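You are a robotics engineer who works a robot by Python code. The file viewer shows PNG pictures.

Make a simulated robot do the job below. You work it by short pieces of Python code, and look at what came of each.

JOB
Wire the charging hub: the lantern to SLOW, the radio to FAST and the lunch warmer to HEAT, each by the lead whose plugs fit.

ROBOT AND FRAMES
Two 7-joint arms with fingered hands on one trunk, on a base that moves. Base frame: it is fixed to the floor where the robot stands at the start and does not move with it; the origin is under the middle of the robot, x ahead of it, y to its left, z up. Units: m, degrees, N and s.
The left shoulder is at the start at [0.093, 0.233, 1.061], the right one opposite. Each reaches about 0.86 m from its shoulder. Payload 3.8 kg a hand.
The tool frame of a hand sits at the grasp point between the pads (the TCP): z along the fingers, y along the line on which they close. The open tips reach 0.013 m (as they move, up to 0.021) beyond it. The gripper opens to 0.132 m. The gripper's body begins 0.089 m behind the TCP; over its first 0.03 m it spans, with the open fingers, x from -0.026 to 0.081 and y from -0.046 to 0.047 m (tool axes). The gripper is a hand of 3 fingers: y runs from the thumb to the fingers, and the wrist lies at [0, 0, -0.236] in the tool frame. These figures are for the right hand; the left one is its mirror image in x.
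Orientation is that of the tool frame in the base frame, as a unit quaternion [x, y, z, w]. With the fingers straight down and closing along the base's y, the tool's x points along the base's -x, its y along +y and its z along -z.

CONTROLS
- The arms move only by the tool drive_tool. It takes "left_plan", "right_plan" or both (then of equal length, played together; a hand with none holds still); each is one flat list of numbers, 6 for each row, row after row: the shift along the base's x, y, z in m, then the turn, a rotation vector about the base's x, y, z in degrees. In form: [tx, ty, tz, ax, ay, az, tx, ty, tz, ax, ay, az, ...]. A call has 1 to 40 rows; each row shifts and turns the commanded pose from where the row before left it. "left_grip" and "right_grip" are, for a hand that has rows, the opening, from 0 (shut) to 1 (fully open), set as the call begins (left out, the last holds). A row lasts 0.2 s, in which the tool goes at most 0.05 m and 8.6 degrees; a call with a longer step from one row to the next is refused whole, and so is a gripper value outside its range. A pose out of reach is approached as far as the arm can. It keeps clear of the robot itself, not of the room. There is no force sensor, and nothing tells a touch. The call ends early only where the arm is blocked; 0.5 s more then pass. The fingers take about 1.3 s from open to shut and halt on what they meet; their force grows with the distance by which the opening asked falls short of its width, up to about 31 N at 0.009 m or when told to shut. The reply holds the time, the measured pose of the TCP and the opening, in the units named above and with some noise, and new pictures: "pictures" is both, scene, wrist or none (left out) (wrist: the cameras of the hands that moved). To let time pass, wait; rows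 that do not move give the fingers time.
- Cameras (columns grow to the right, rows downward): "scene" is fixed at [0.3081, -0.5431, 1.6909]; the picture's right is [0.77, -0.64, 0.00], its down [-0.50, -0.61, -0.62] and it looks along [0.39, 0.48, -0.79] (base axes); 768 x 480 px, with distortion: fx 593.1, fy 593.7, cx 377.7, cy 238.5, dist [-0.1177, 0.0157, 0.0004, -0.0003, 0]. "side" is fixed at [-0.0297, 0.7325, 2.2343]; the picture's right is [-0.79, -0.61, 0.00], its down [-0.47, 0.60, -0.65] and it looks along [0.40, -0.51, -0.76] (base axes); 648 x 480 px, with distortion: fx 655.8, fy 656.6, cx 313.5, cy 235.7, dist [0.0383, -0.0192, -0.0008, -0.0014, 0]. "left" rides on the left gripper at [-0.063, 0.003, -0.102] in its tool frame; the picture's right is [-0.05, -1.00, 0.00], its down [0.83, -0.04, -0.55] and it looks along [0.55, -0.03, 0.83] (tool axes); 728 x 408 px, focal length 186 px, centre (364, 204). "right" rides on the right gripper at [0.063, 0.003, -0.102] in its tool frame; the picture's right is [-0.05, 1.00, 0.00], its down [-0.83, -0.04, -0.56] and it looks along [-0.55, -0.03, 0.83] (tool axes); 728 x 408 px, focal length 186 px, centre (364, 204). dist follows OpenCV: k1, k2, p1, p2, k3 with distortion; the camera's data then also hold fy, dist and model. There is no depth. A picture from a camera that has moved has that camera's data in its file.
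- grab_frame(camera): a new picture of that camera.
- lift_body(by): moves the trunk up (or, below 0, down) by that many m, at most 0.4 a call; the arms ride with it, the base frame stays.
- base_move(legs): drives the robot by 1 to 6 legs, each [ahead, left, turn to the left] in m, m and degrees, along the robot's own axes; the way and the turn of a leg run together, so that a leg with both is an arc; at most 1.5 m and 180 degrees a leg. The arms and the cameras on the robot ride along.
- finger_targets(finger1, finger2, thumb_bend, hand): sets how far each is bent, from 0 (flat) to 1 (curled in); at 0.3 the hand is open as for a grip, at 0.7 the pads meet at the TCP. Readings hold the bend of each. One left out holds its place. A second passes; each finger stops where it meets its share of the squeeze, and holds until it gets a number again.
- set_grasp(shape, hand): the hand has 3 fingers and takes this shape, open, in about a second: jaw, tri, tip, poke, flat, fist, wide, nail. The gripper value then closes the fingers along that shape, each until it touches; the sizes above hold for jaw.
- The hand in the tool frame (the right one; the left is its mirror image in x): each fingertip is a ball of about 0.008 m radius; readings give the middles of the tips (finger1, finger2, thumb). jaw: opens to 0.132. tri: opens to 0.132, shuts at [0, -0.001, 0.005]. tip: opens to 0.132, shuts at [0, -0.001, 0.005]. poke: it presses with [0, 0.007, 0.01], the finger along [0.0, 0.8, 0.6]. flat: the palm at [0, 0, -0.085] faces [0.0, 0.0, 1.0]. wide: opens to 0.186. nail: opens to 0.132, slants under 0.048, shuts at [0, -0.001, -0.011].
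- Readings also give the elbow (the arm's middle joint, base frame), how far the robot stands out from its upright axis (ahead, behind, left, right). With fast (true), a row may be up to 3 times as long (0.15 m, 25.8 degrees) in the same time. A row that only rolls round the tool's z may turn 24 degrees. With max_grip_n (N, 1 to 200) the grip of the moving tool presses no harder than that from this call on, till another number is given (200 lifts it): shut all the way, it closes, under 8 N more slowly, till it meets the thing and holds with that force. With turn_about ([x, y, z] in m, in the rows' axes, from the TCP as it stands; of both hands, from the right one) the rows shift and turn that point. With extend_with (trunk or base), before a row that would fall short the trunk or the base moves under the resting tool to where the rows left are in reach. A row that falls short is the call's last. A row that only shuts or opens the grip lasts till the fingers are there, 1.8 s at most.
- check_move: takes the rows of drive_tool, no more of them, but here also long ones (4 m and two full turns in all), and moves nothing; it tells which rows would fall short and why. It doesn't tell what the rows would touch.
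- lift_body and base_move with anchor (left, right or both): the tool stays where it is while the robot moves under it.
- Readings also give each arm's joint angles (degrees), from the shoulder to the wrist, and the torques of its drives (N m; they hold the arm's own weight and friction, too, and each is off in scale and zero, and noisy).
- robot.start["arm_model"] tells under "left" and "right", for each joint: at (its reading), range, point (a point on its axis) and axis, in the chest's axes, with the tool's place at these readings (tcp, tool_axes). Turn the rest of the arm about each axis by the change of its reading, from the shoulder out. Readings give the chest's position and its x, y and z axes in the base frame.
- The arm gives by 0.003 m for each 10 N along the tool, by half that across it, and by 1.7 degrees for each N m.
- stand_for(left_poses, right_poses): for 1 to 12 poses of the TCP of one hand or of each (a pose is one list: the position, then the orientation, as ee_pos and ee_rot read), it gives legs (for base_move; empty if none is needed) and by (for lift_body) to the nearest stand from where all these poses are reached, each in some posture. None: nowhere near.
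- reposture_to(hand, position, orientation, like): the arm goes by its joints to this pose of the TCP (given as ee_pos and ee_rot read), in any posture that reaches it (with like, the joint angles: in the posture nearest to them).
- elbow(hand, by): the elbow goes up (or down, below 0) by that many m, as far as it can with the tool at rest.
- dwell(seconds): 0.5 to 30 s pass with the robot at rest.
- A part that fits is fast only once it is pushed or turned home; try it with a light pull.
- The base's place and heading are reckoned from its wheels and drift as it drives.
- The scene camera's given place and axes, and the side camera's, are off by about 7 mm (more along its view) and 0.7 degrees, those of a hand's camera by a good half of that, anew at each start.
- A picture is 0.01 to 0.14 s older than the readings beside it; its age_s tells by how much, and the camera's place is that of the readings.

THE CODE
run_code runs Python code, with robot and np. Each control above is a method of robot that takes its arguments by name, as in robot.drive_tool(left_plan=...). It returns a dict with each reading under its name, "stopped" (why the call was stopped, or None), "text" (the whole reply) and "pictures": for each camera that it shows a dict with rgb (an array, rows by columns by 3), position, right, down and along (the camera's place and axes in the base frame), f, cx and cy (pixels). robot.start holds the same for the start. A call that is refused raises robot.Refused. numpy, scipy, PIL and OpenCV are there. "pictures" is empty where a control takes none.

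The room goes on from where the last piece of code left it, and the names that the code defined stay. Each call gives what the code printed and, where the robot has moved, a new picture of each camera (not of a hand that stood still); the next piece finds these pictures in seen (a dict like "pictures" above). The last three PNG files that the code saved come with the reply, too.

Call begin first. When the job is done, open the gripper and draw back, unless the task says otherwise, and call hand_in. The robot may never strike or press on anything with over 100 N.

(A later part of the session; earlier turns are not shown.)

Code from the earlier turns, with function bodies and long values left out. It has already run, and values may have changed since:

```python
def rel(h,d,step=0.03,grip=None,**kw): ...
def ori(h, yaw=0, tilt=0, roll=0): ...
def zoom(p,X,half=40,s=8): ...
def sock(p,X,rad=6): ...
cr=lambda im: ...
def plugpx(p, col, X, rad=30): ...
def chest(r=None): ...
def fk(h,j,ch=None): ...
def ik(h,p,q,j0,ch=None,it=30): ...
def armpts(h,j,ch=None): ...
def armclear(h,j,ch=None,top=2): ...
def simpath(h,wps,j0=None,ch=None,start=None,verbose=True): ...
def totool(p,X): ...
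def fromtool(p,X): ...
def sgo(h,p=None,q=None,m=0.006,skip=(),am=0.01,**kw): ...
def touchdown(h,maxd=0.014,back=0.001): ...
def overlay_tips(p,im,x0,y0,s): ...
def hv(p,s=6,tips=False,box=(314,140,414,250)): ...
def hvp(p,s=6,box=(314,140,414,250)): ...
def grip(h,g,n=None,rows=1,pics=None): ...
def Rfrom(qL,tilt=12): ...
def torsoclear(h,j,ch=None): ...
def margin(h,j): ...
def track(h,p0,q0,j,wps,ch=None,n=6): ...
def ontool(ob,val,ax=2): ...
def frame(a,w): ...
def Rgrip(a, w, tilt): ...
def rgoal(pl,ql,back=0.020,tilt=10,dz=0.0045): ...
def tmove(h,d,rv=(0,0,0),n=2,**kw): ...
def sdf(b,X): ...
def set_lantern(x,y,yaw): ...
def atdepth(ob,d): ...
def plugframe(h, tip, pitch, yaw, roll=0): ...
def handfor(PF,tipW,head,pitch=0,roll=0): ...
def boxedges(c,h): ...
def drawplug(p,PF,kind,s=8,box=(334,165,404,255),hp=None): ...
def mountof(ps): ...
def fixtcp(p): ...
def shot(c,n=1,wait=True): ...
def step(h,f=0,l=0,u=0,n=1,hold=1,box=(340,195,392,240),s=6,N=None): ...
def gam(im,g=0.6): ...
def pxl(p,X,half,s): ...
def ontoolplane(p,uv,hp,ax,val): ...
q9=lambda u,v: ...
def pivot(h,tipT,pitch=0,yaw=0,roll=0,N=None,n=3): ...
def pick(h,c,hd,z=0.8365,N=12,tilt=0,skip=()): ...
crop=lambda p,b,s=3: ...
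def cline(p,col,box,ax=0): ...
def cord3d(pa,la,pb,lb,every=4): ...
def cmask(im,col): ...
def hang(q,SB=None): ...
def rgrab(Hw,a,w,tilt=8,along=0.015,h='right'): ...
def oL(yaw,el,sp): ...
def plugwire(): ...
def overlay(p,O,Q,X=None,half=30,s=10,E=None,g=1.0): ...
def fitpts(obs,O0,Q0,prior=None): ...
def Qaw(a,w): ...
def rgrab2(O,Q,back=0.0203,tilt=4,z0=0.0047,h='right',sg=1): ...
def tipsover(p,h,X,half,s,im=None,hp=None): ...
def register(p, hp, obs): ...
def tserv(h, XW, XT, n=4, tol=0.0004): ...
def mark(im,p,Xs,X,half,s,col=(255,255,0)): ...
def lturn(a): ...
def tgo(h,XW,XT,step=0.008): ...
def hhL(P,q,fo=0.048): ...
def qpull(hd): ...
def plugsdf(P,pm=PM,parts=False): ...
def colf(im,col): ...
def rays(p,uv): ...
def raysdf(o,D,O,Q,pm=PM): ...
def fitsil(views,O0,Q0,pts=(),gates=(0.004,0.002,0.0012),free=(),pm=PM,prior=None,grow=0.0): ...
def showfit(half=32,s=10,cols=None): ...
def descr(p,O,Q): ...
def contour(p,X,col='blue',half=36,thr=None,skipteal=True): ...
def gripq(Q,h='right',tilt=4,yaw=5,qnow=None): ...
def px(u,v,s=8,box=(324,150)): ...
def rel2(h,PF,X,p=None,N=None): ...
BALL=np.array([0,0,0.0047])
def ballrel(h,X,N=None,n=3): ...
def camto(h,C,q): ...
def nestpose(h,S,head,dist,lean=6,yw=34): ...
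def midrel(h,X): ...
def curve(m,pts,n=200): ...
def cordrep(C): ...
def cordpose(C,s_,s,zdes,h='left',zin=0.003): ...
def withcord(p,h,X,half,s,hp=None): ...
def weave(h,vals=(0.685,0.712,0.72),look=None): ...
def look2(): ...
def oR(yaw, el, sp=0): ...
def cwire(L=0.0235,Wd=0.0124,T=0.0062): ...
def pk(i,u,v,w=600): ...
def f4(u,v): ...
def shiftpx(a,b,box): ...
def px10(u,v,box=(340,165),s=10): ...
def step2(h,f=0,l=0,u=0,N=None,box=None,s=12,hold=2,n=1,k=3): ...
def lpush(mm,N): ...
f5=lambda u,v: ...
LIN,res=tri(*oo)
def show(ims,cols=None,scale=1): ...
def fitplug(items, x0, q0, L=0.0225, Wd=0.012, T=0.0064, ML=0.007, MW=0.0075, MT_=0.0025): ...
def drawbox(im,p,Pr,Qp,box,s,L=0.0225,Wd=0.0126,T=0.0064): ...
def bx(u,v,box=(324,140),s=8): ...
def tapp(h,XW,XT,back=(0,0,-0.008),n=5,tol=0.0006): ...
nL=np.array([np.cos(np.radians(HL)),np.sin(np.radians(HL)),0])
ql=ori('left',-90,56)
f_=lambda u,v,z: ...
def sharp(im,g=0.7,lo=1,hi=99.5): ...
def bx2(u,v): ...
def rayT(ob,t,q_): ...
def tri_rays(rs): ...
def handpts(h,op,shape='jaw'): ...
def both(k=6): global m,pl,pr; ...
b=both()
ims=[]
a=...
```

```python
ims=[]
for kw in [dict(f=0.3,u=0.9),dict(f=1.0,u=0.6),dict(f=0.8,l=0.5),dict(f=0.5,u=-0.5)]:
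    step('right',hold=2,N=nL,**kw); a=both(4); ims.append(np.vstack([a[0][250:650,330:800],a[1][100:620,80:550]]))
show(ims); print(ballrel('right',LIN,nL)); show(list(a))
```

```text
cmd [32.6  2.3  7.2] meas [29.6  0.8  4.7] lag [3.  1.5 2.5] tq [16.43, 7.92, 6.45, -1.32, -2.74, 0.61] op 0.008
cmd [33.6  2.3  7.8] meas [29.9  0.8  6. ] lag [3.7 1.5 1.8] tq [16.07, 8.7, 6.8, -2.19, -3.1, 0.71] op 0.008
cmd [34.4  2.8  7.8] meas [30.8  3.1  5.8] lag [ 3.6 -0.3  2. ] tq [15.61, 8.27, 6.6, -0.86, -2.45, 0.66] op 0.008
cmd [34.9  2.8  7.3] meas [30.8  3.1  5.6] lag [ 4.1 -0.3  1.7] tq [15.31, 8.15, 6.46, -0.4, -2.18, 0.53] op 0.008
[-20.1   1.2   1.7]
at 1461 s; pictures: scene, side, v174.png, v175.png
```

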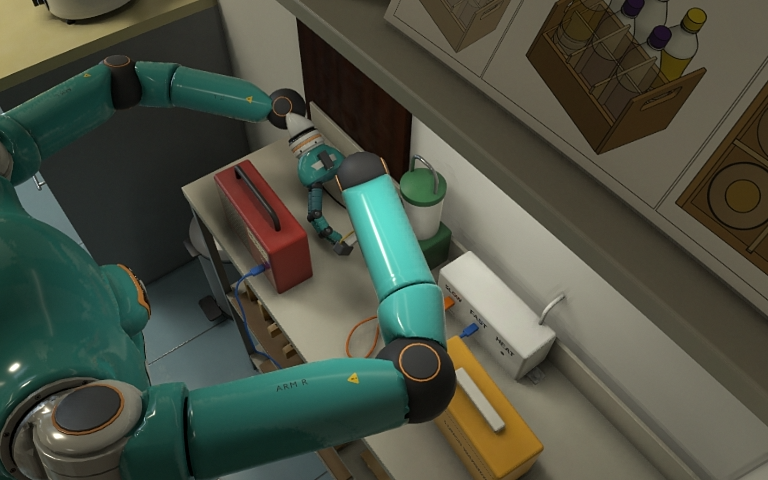

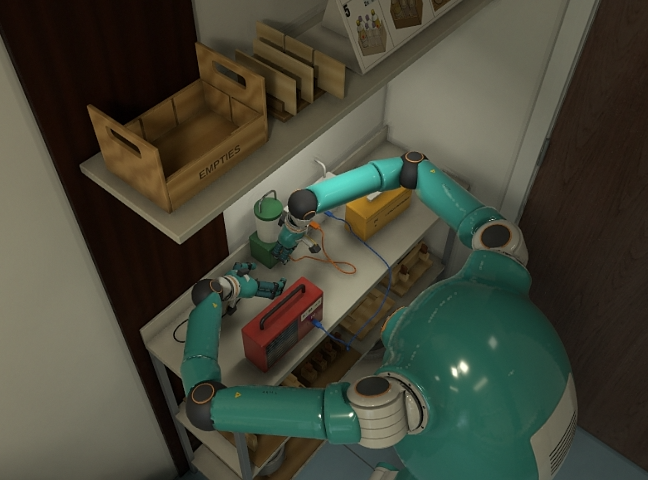

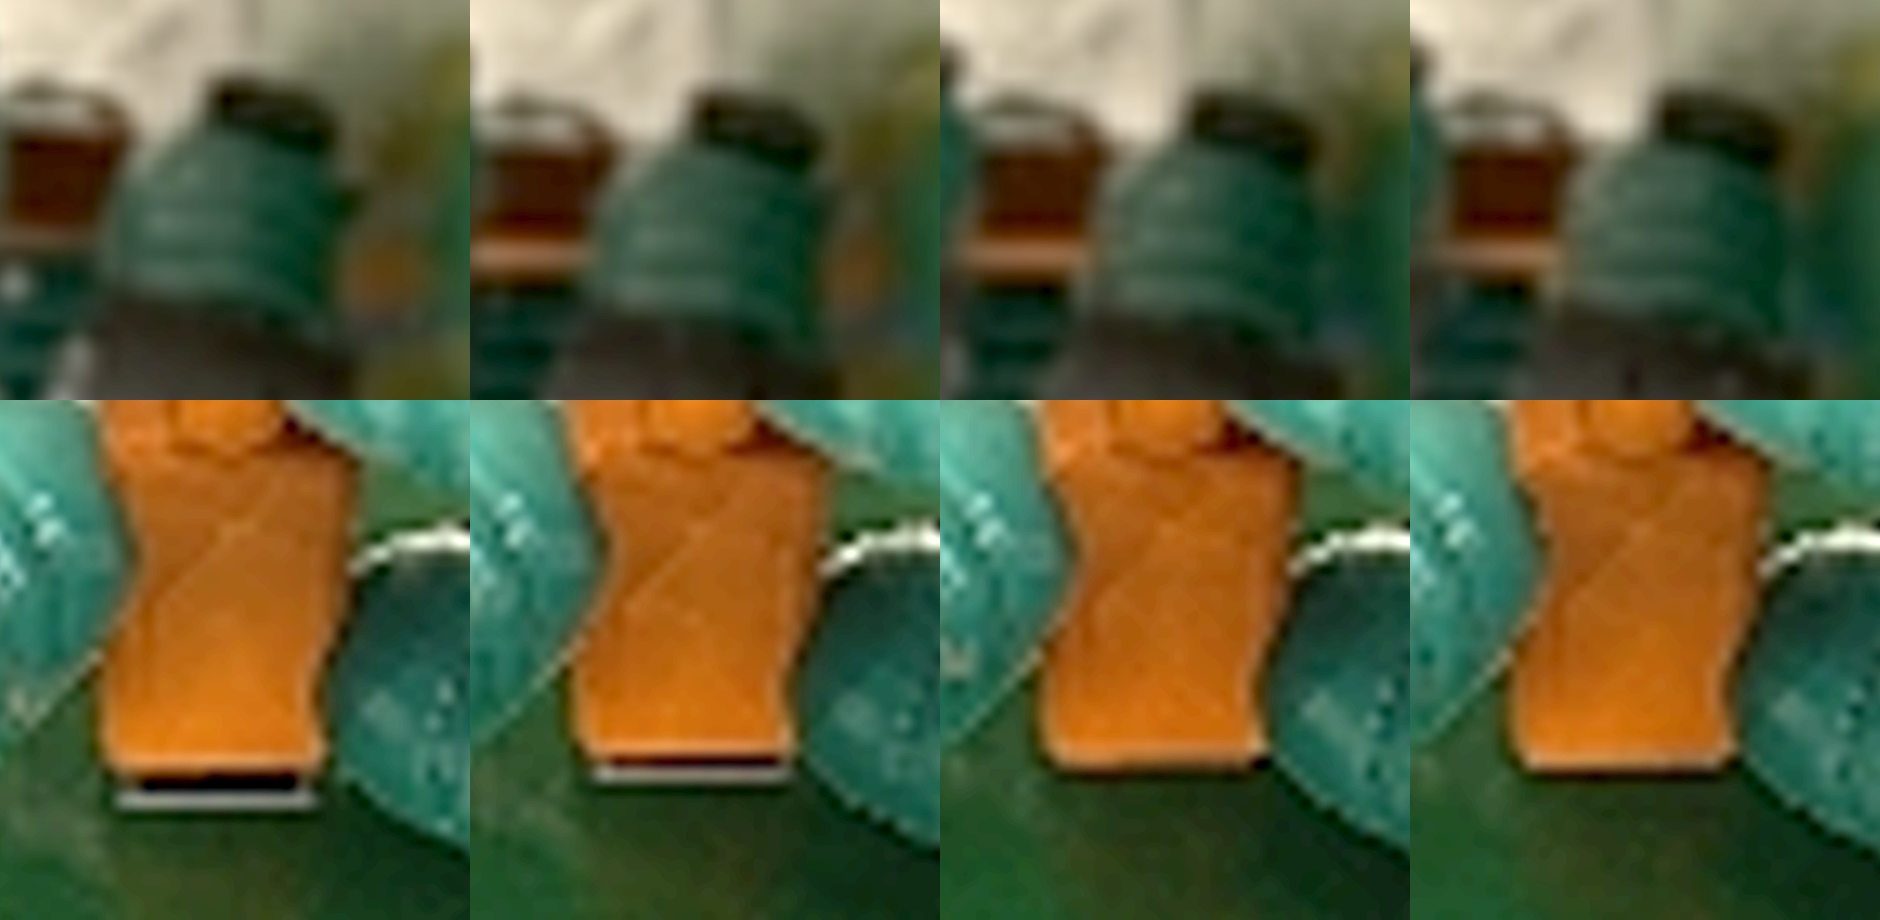

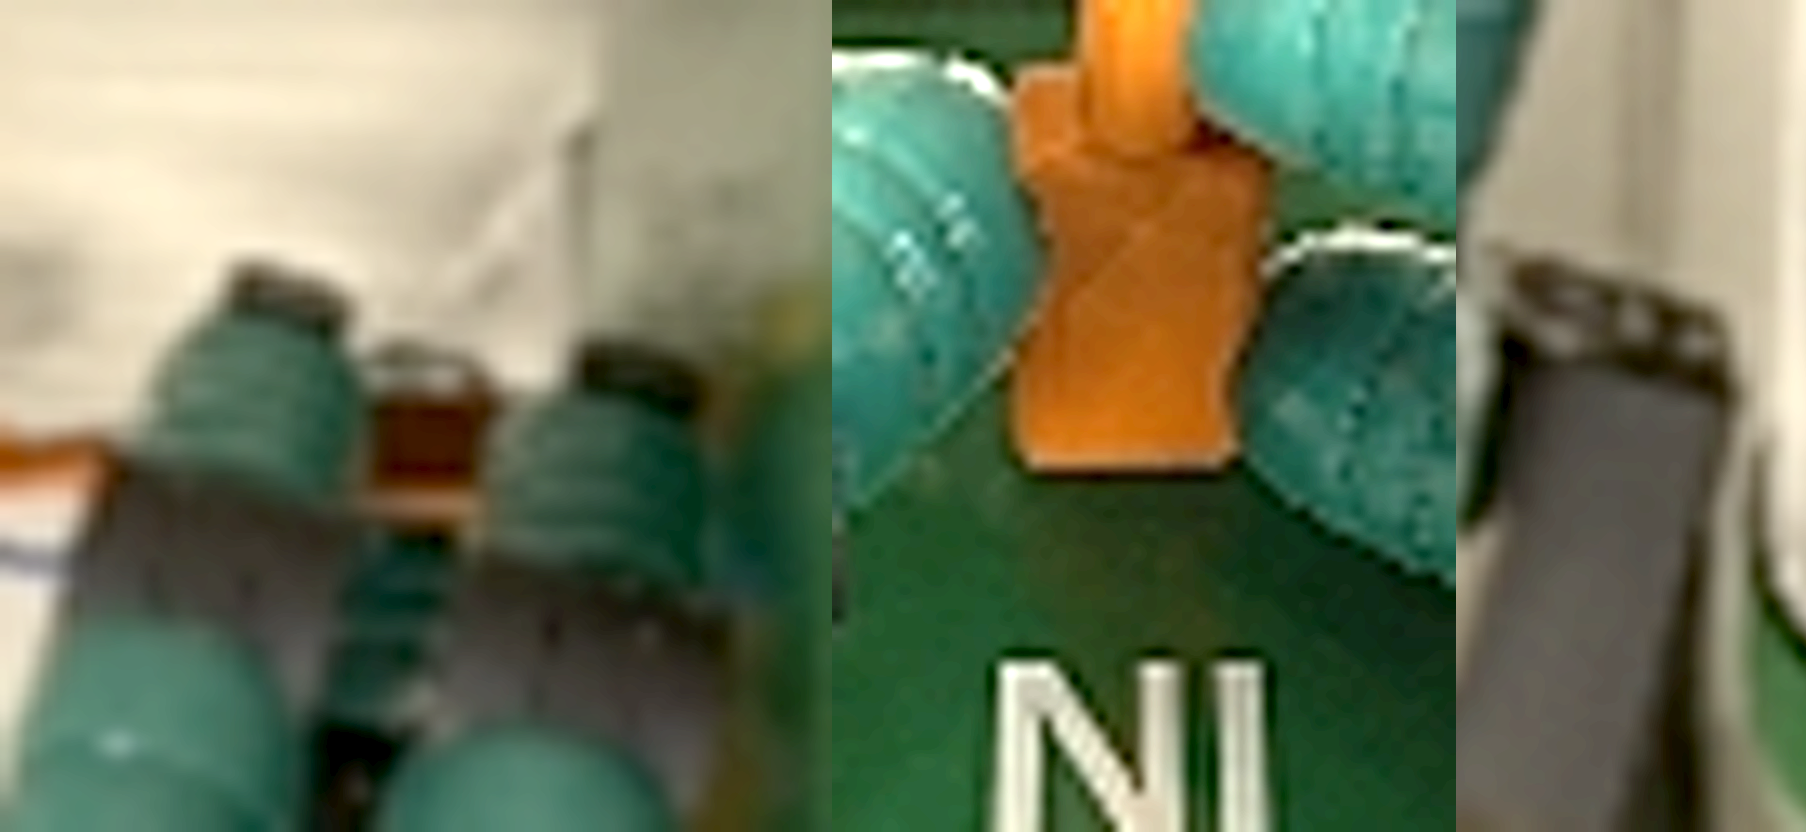

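```python
step('right',f=-4,u=-0.8,hold=2,N=nL); step('right',f=-1.2,l=-0.3,hold=2,N=nL); a=both(4)
grip('right',0.125); b=both(4)
step('right',f=-4.5,n=2,hold=2,N=nL); c=both(6)
show([a[1],b[1],c[1]]); show(list(c)); print(ballrel('right',LIN,nL))
```

```text
cmd [30.9  2.8  6.5] meas [30.9  2.   5.1] lag [0.  0.8 1.4] tq [14.9, 4.36, 5.55, 1.45, -0.52, 0.31] op 0.008
cmd [29.7  2.5  6.5] meas [30.7  2.1  5.3] lag [-1.   0.4  1.2] tq [14.58, 4.99, 5.56, 2.0, -0.01, 0.23] op 0.0075
grip 0.0174 [[0.0117, 0.0162, 0.0053], [-0.0116, 0.0163, 0.0048], [0.0003, -0.0173, 0.0042]] [0.65, 0.65, 0.65]
cmd [25.2  2.5  6.5] meas [24.3  2.5  6.5] lag [ 0.9 -0.  -0. ] tq [13.17, 5.53, 5.22, 1.07, -0.29, -0.06] op 0.0174
[-24.2   2.3   2.9]
at 1469 s; pictures: scene, right, side, v176.png, v177.png
```

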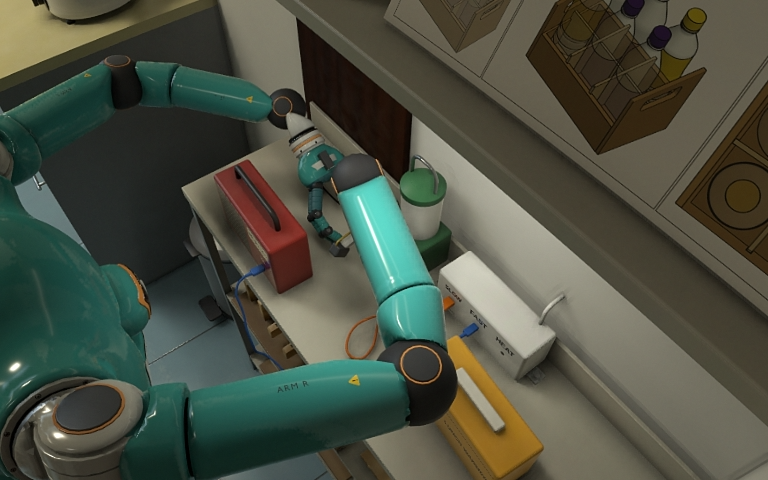

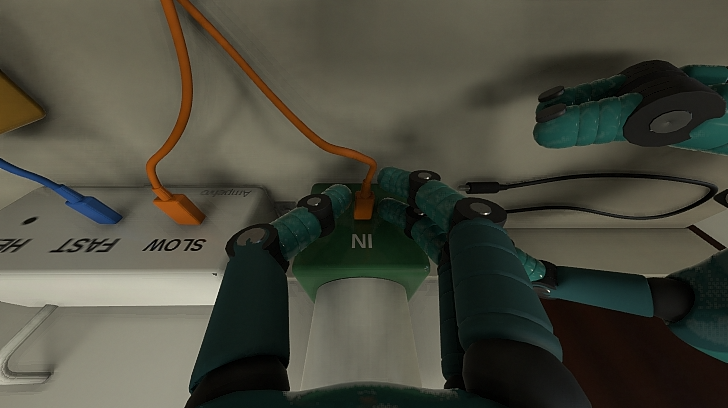

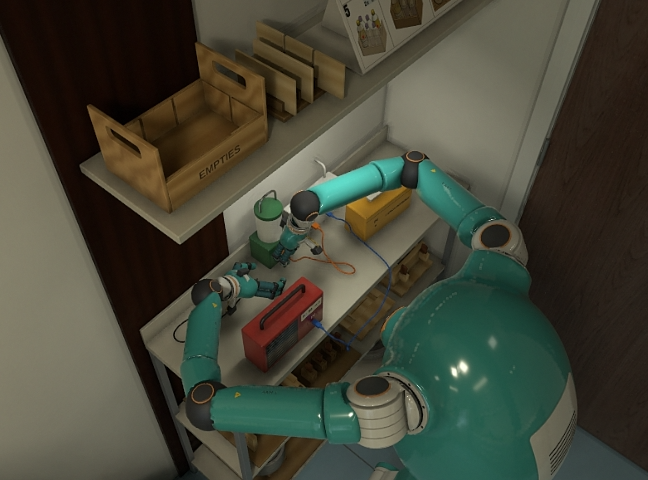

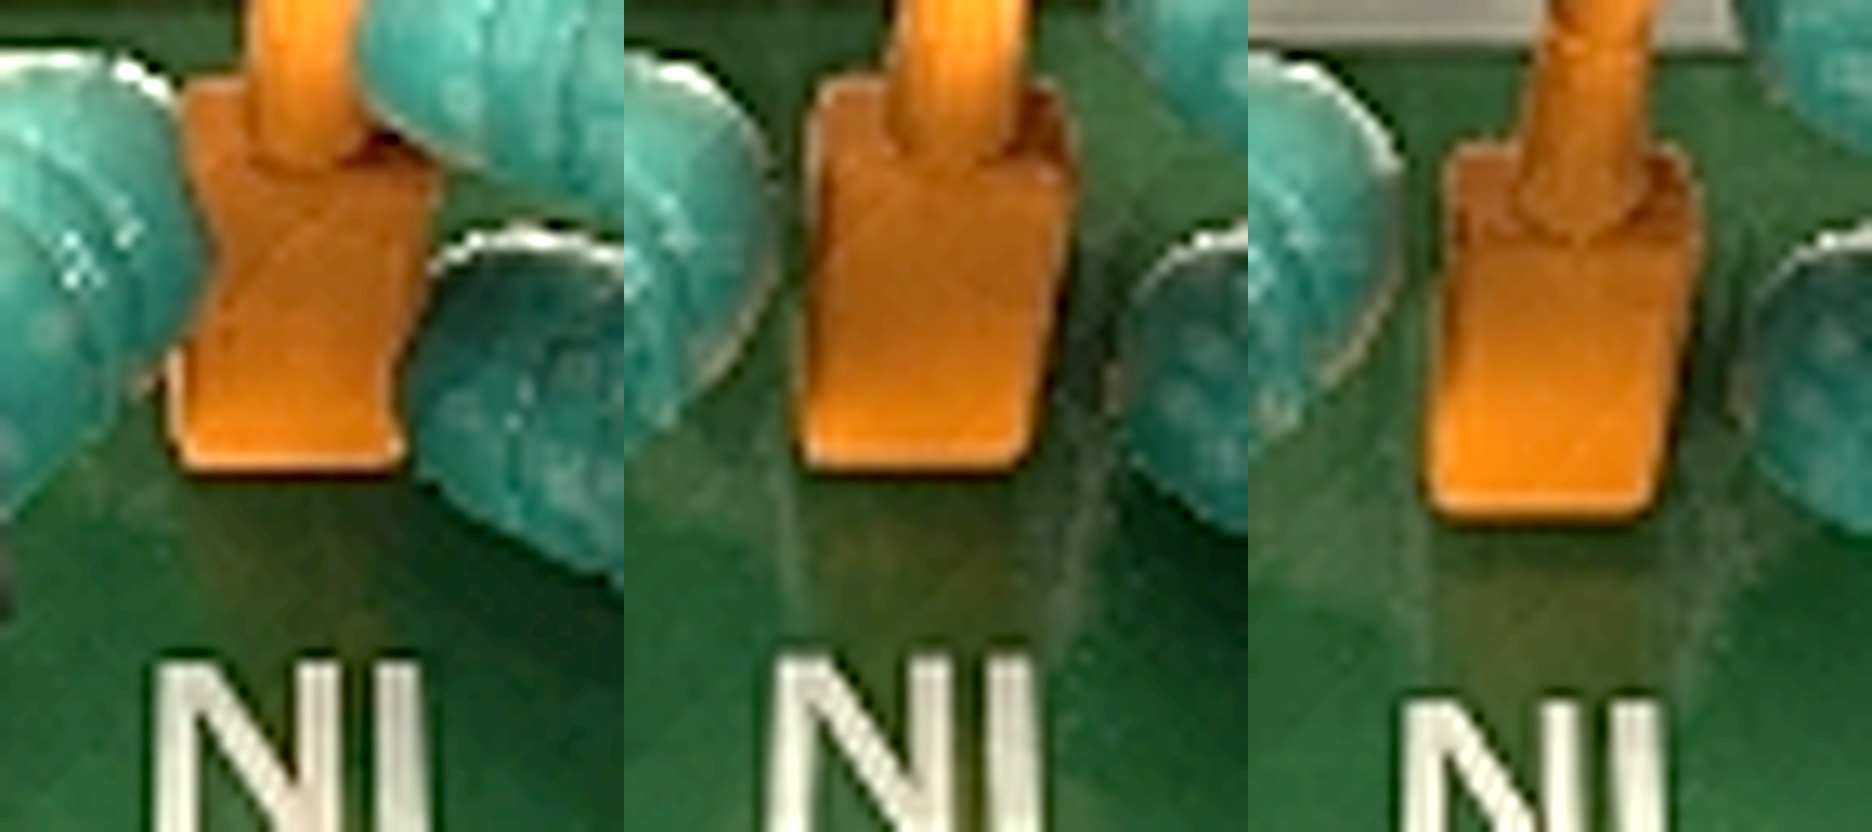

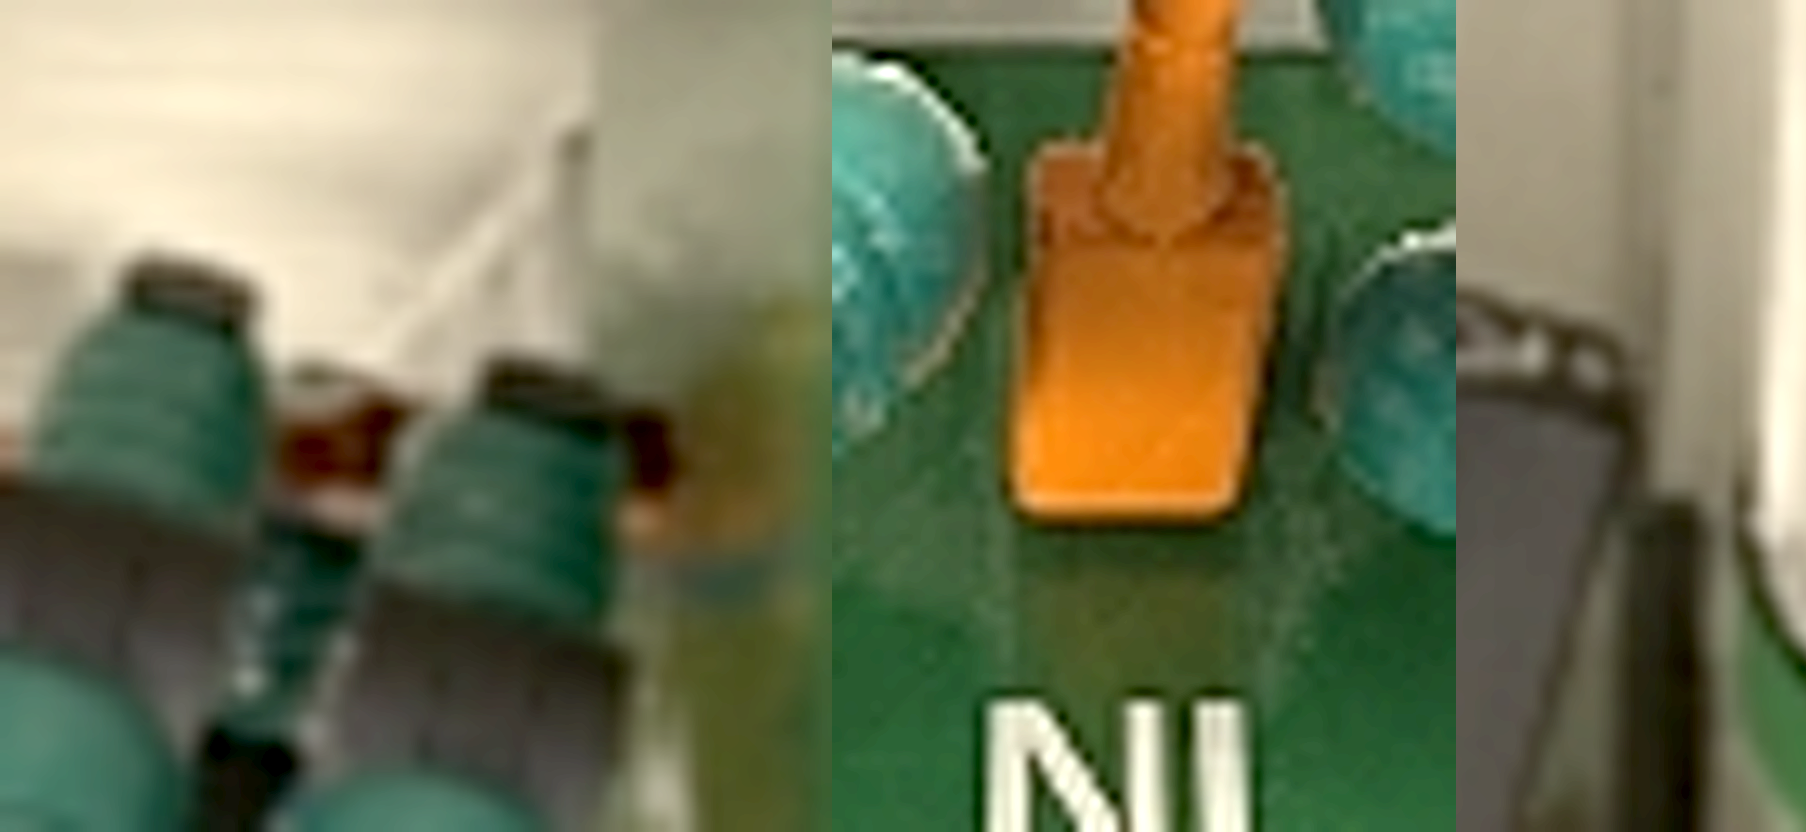

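```python
step('right',f=3.0,u=-1.3,l=-0.3,n=2,hold=2,N=nL); a=both(4); print(ballrel('right',LIN,nL))
show(list(a))
```

```text
cmd [28.2  2.2  5.2] meas [28.9  1.7  6.1] lag [-0.7  0.5 -0.9] tq [13.02, 6.53, 5.05, 1.44, -0.41, -0.03] op 0.0174
[-21.7  -0.4   1.9]
at 1471 s; pictures: scene, right, side, v178.png
```

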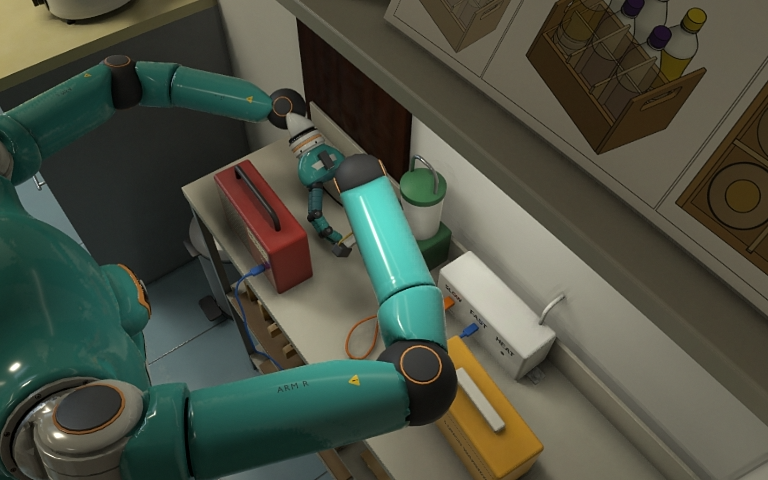

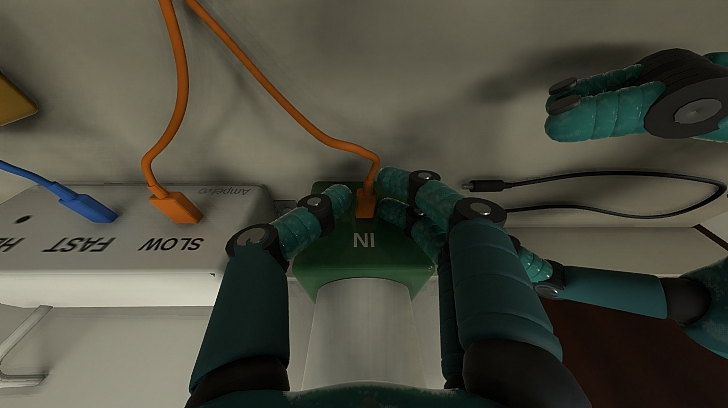

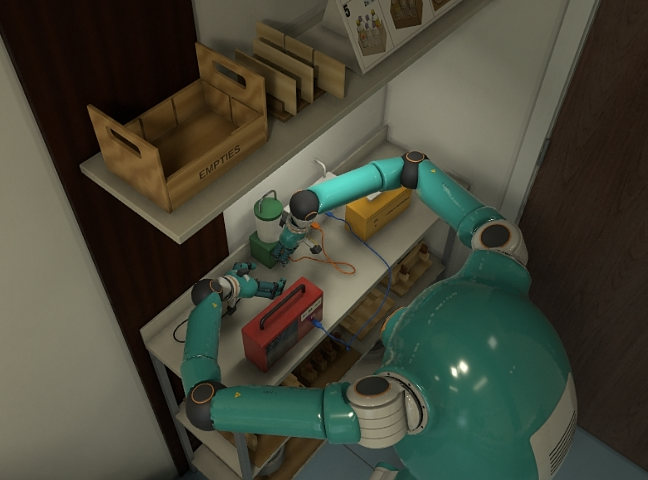

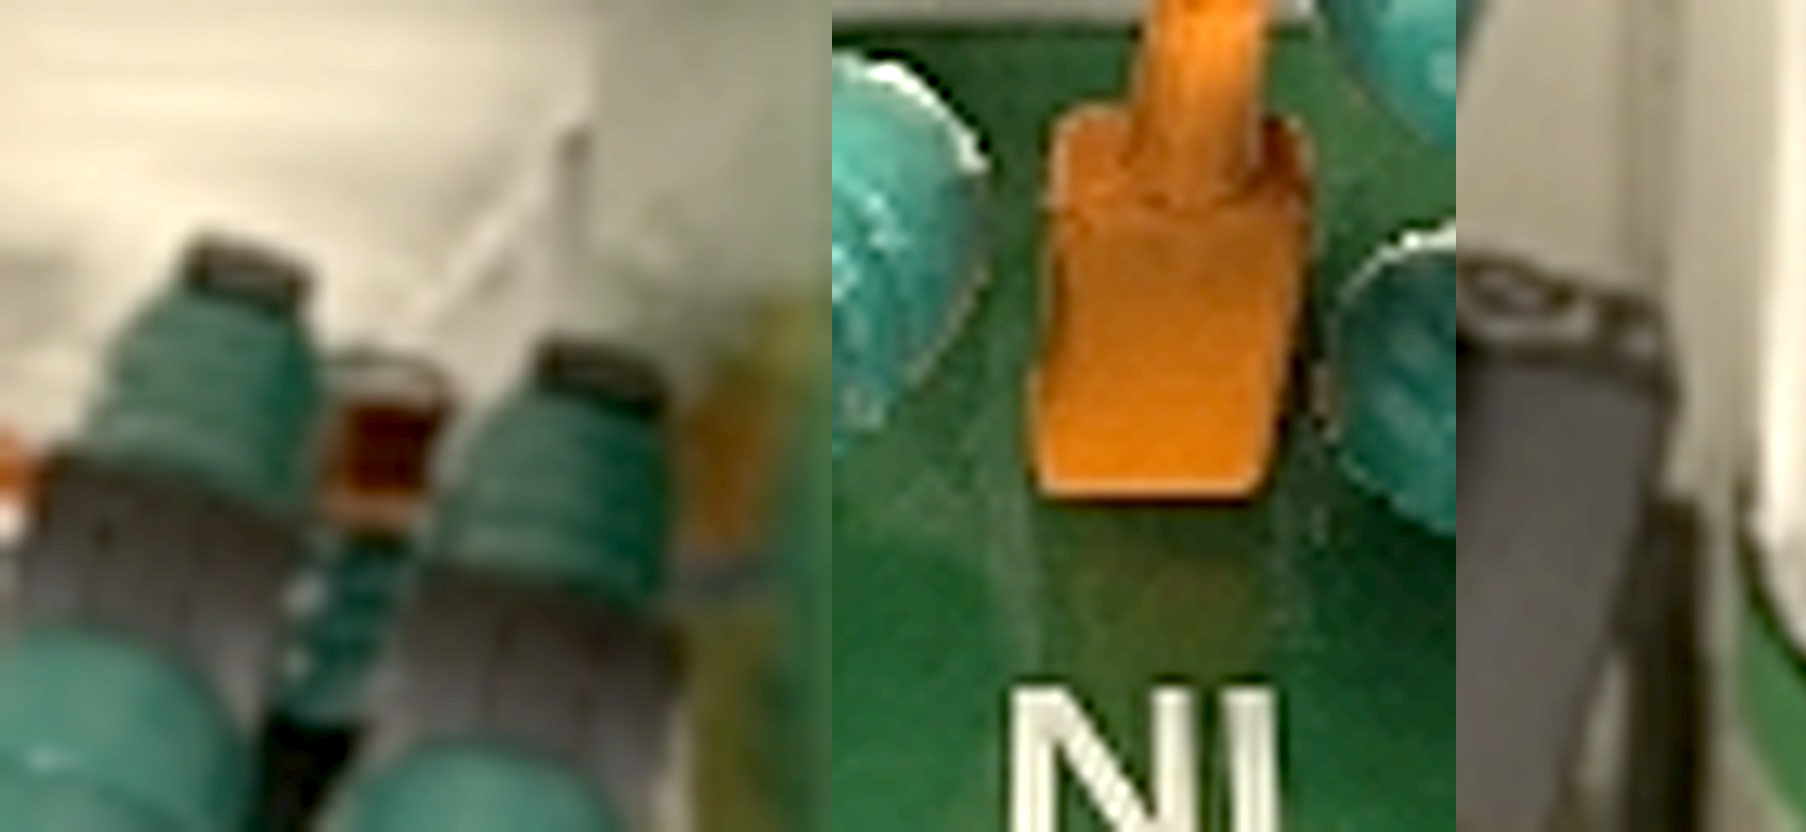

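```python
step('right',l=1.2,hold=2,N=nL); grip('right',0,12)
ims=[]
a=both(4); ims.append(a[1][:,120:520])
for kw in [dict(f=3,u=0.3),dict(f=2.5,u=0.4),dict(f=1.5,u=0.3)]:
    step('right',hold=2,N=nL,n=2,**kw); a=both(4); ims.append(a[1][:,120:520])
show(ims); show(list(a)); print(ballrel('right',LIN,nL))
```

```text
cmd [28.2  3.4  5.2] meas [28.6  4.   5.2] lag [-0.4 -0.6 -0. ] tq [13.36, 6.12, 5.51, 0.97, -0.37, -0.06] op 0.0174
grip 0.0082 [[0.012, 0.0073, 0.0045], [-0.012, 0.0098, 0.005], [-0.0001, -0.0136, 0.0035]] [0.7, 0.69, 0.66]
cmd [31.2  3.4  5.5] meas [30.1  3.1  4.8] lag [1.1 0.3 0.7] tq [13.83, 7.37, 5.52, -0.12, -1.21, 0.1] op 0.0082
cmd [33.7  3.4  5.9] meas [30.5  3.3  4.8] lag [3.2 0.1 1.1] tq [14.44, 7.59, 5.48, -0.64, -1.94, 0.35] op 0.0082
cmd [35.2  3.4  6.2] meas [30.4  3.4  5.1] lag [4.8 0.  1.1] tq [15.25, 8.33, 5.77, -1.37, -2.58, 0.59] op 0.0082
[-19.4   3.2   1.2]
at 1481 s; pictures: scene, right, side, v179.png, v180.png
```

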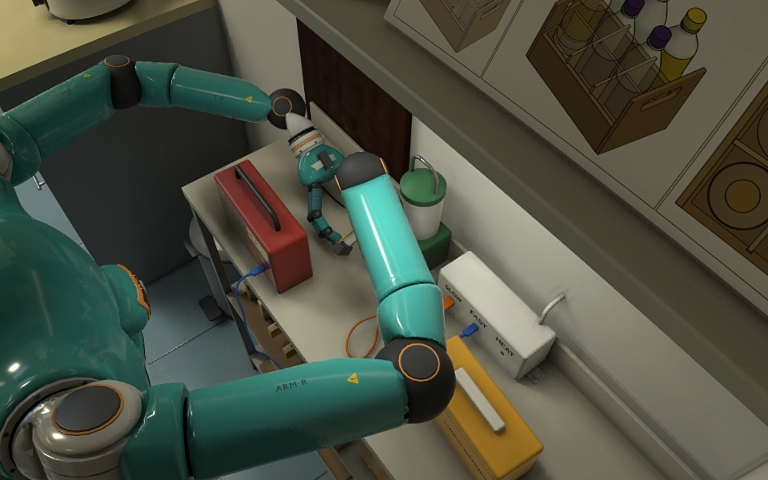

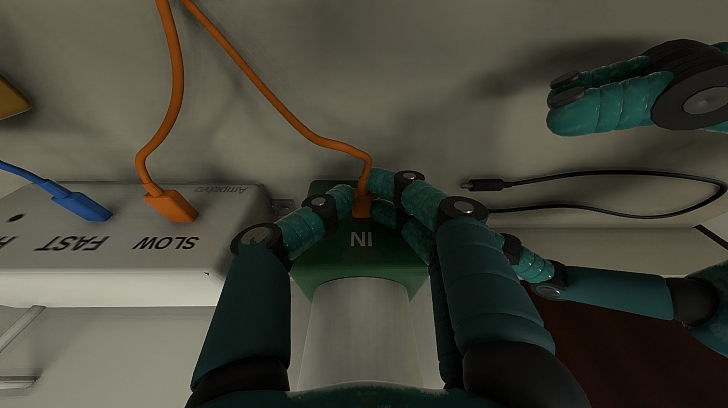

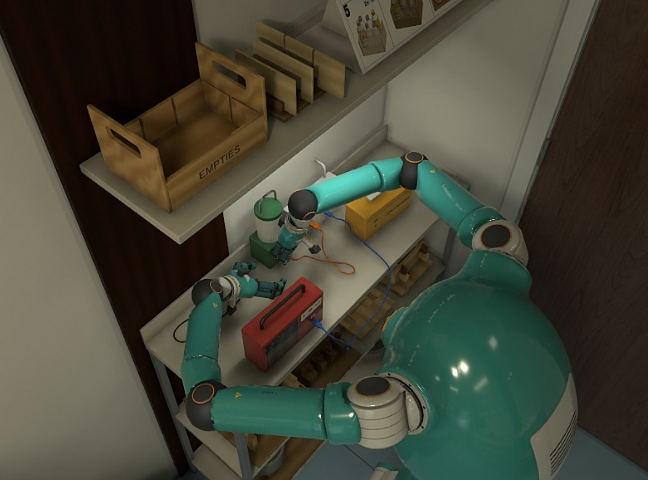

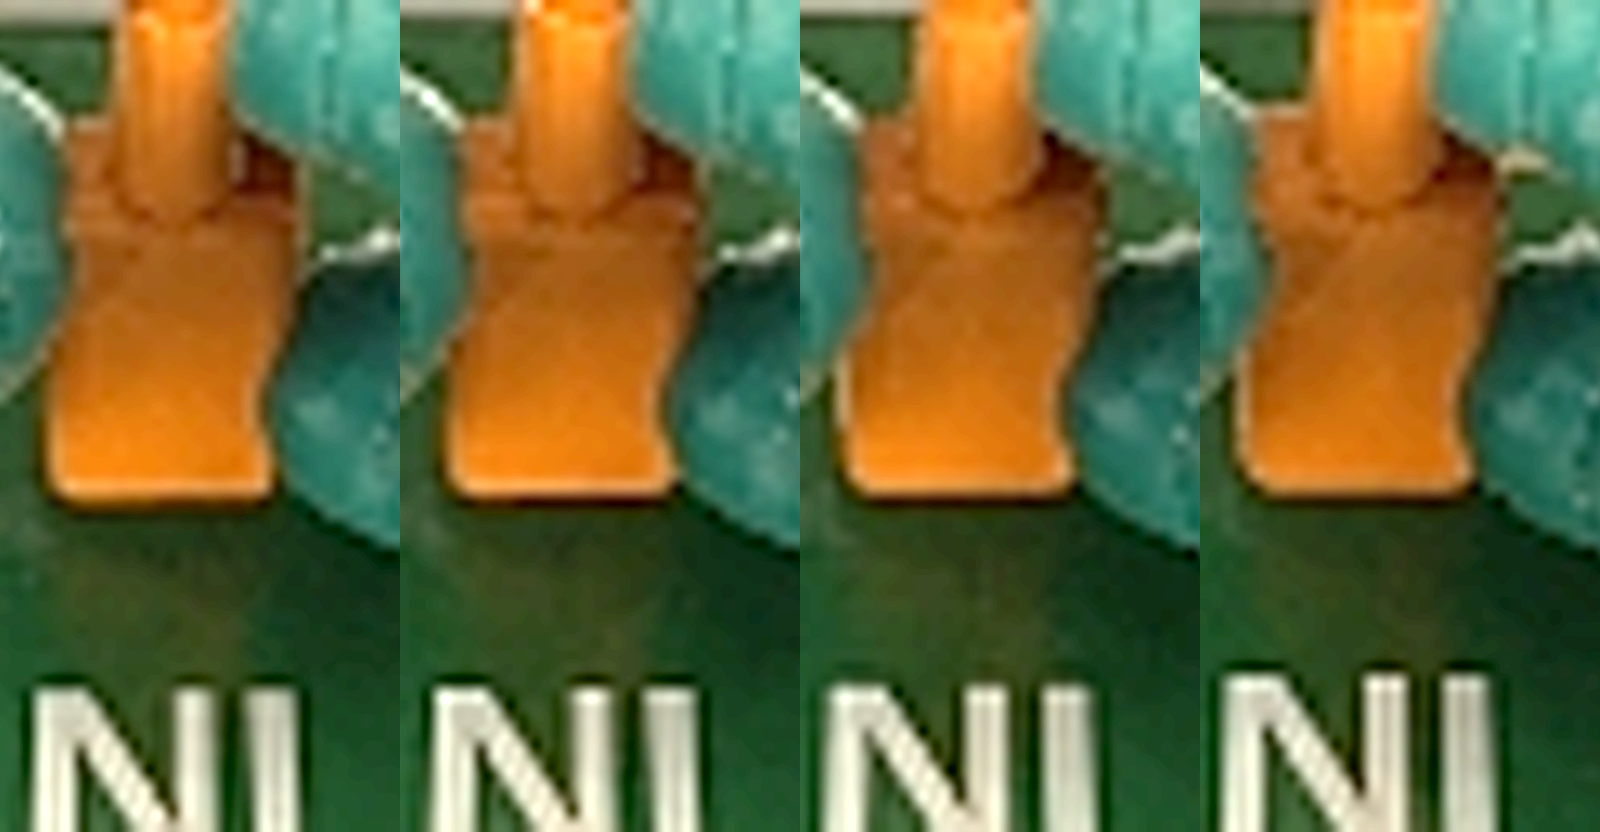

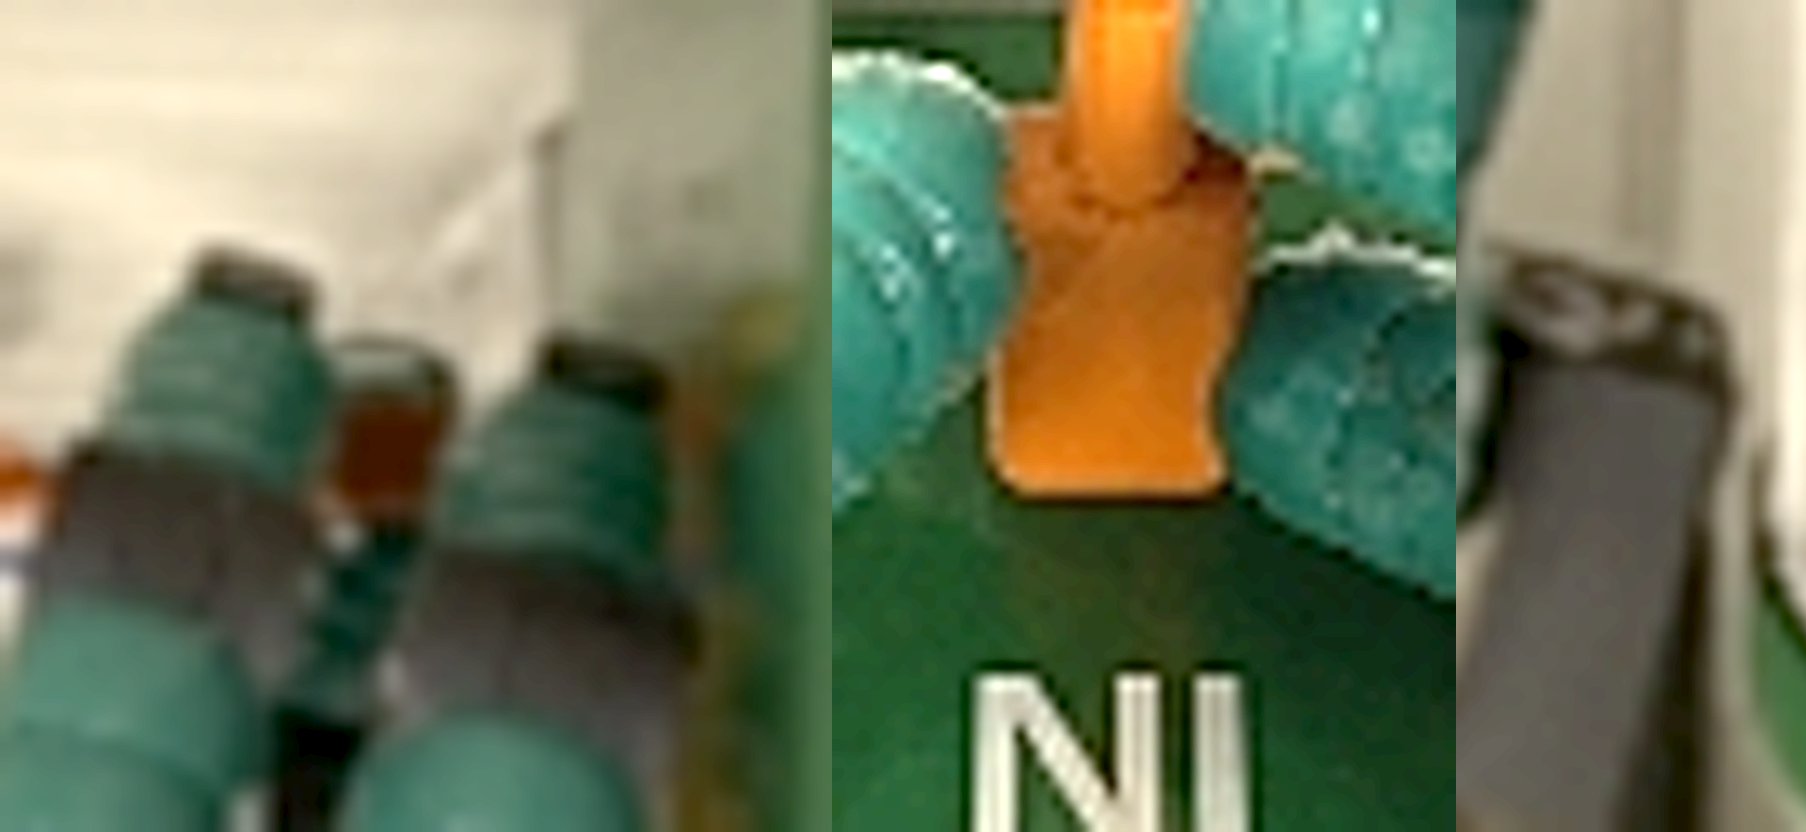

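```python
step('right',f=-5,u=-0.8,n=2,hold=2,N=nL); a=both(4)
step('right',f=-8,n=4,hold=2,N=nL); b=both(4)
step('right',f=2,hold=2,N=nL)
grip('right',0.17); rel('right',(-0.012,0,0.03),step=0.01); c=both(6)
show([a[1],b[1],c[0]])
```

```text
cmd [30.2  3.4  5.4] meas [30.6  3.2  4.8] lag [-0.4  0.2  0.6] tq [13.2, 7.1, 5.12, -0.37, -0.97, 0.07] op 0.008
cmd [22.2  3.4  5.4] meas [27.   3.8  4.9] lag [-4.8 -0.4  0.5] tq [12.13, 4.06, 4.66, 2.92, 1.1, -0.24] op 0.0078
cmd [24.2  3.4  5.4] meas [27.2  4.   4.5] lag [-3.  -0.6  0.9] tq [13.03, 4.16, 4.91, 2.26, 0.31, -0.08] op 0.0077
grip 0.0219 [[0.0118, 0.0204, 0.0062], [-0.0121, 0.0196, 0.0052], [0.0, -0.0208, 0.0032]] [0.63, 0.63, 0.63]
at 1489 s; pictures: scene, right, side
```

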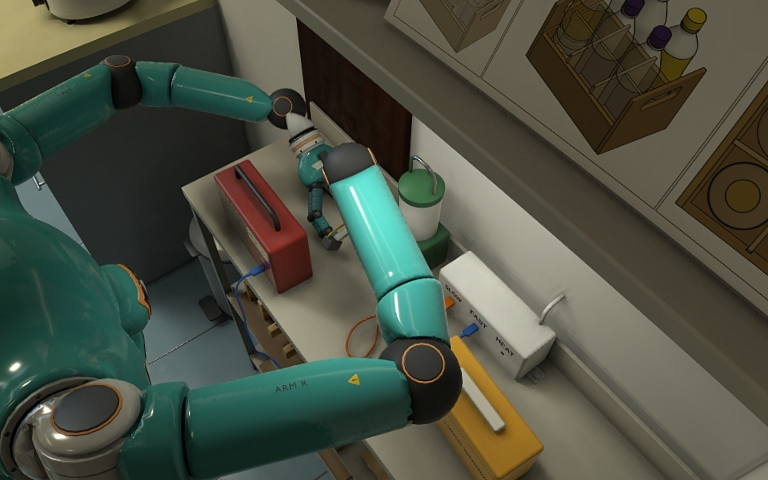

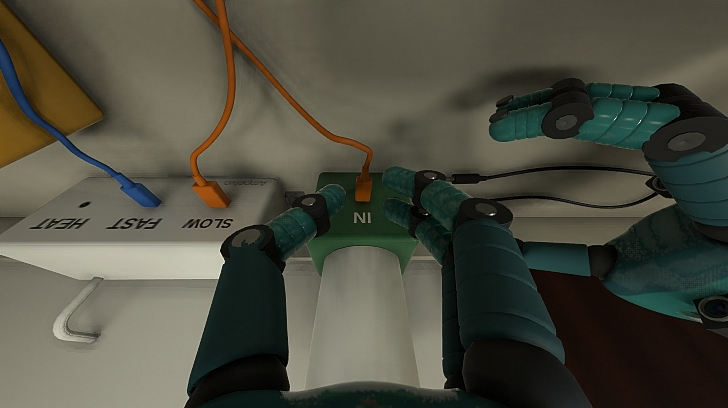

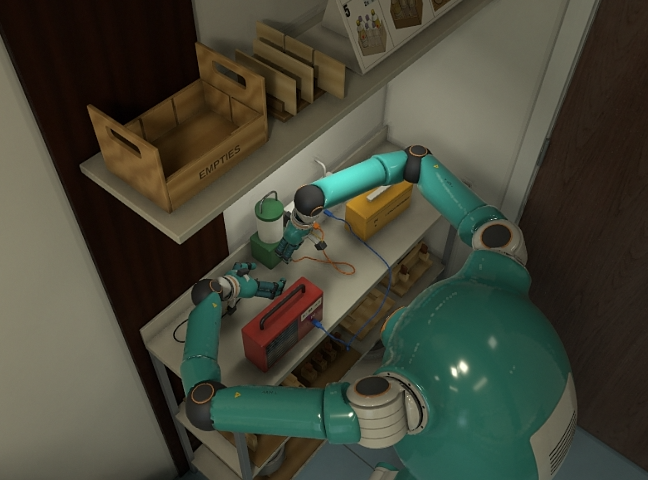

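```python
set_lantern(LIN[0]+0.037,LIN[1],-3)
sgo('right',(0.66,-0.12,0.93),ori('right',0,15),m=0.002)
grip('left',0.35)
sgo('left',(0.722,-0.03,0.872),ql,step=0.01,m=0.003)
pl=shot('left',10); im,m=zoom(pl,LIN-nL*0.012,30,16); show([sharp(im),sharp(a[1]),sharp(b[1])][:1]+[a[1][:,120:520],b[1][:,120:520]])
```

```text
grip 0.0464 [[-0.012, 0.0309, 0.0052], [0.0118, 0.0306, 0.0051], [0.0, -0.0323, 0.0039]] [0.56, 0.56, 0.56]
at 1494 s; pictures: scene, right, left, side, v182.png
```

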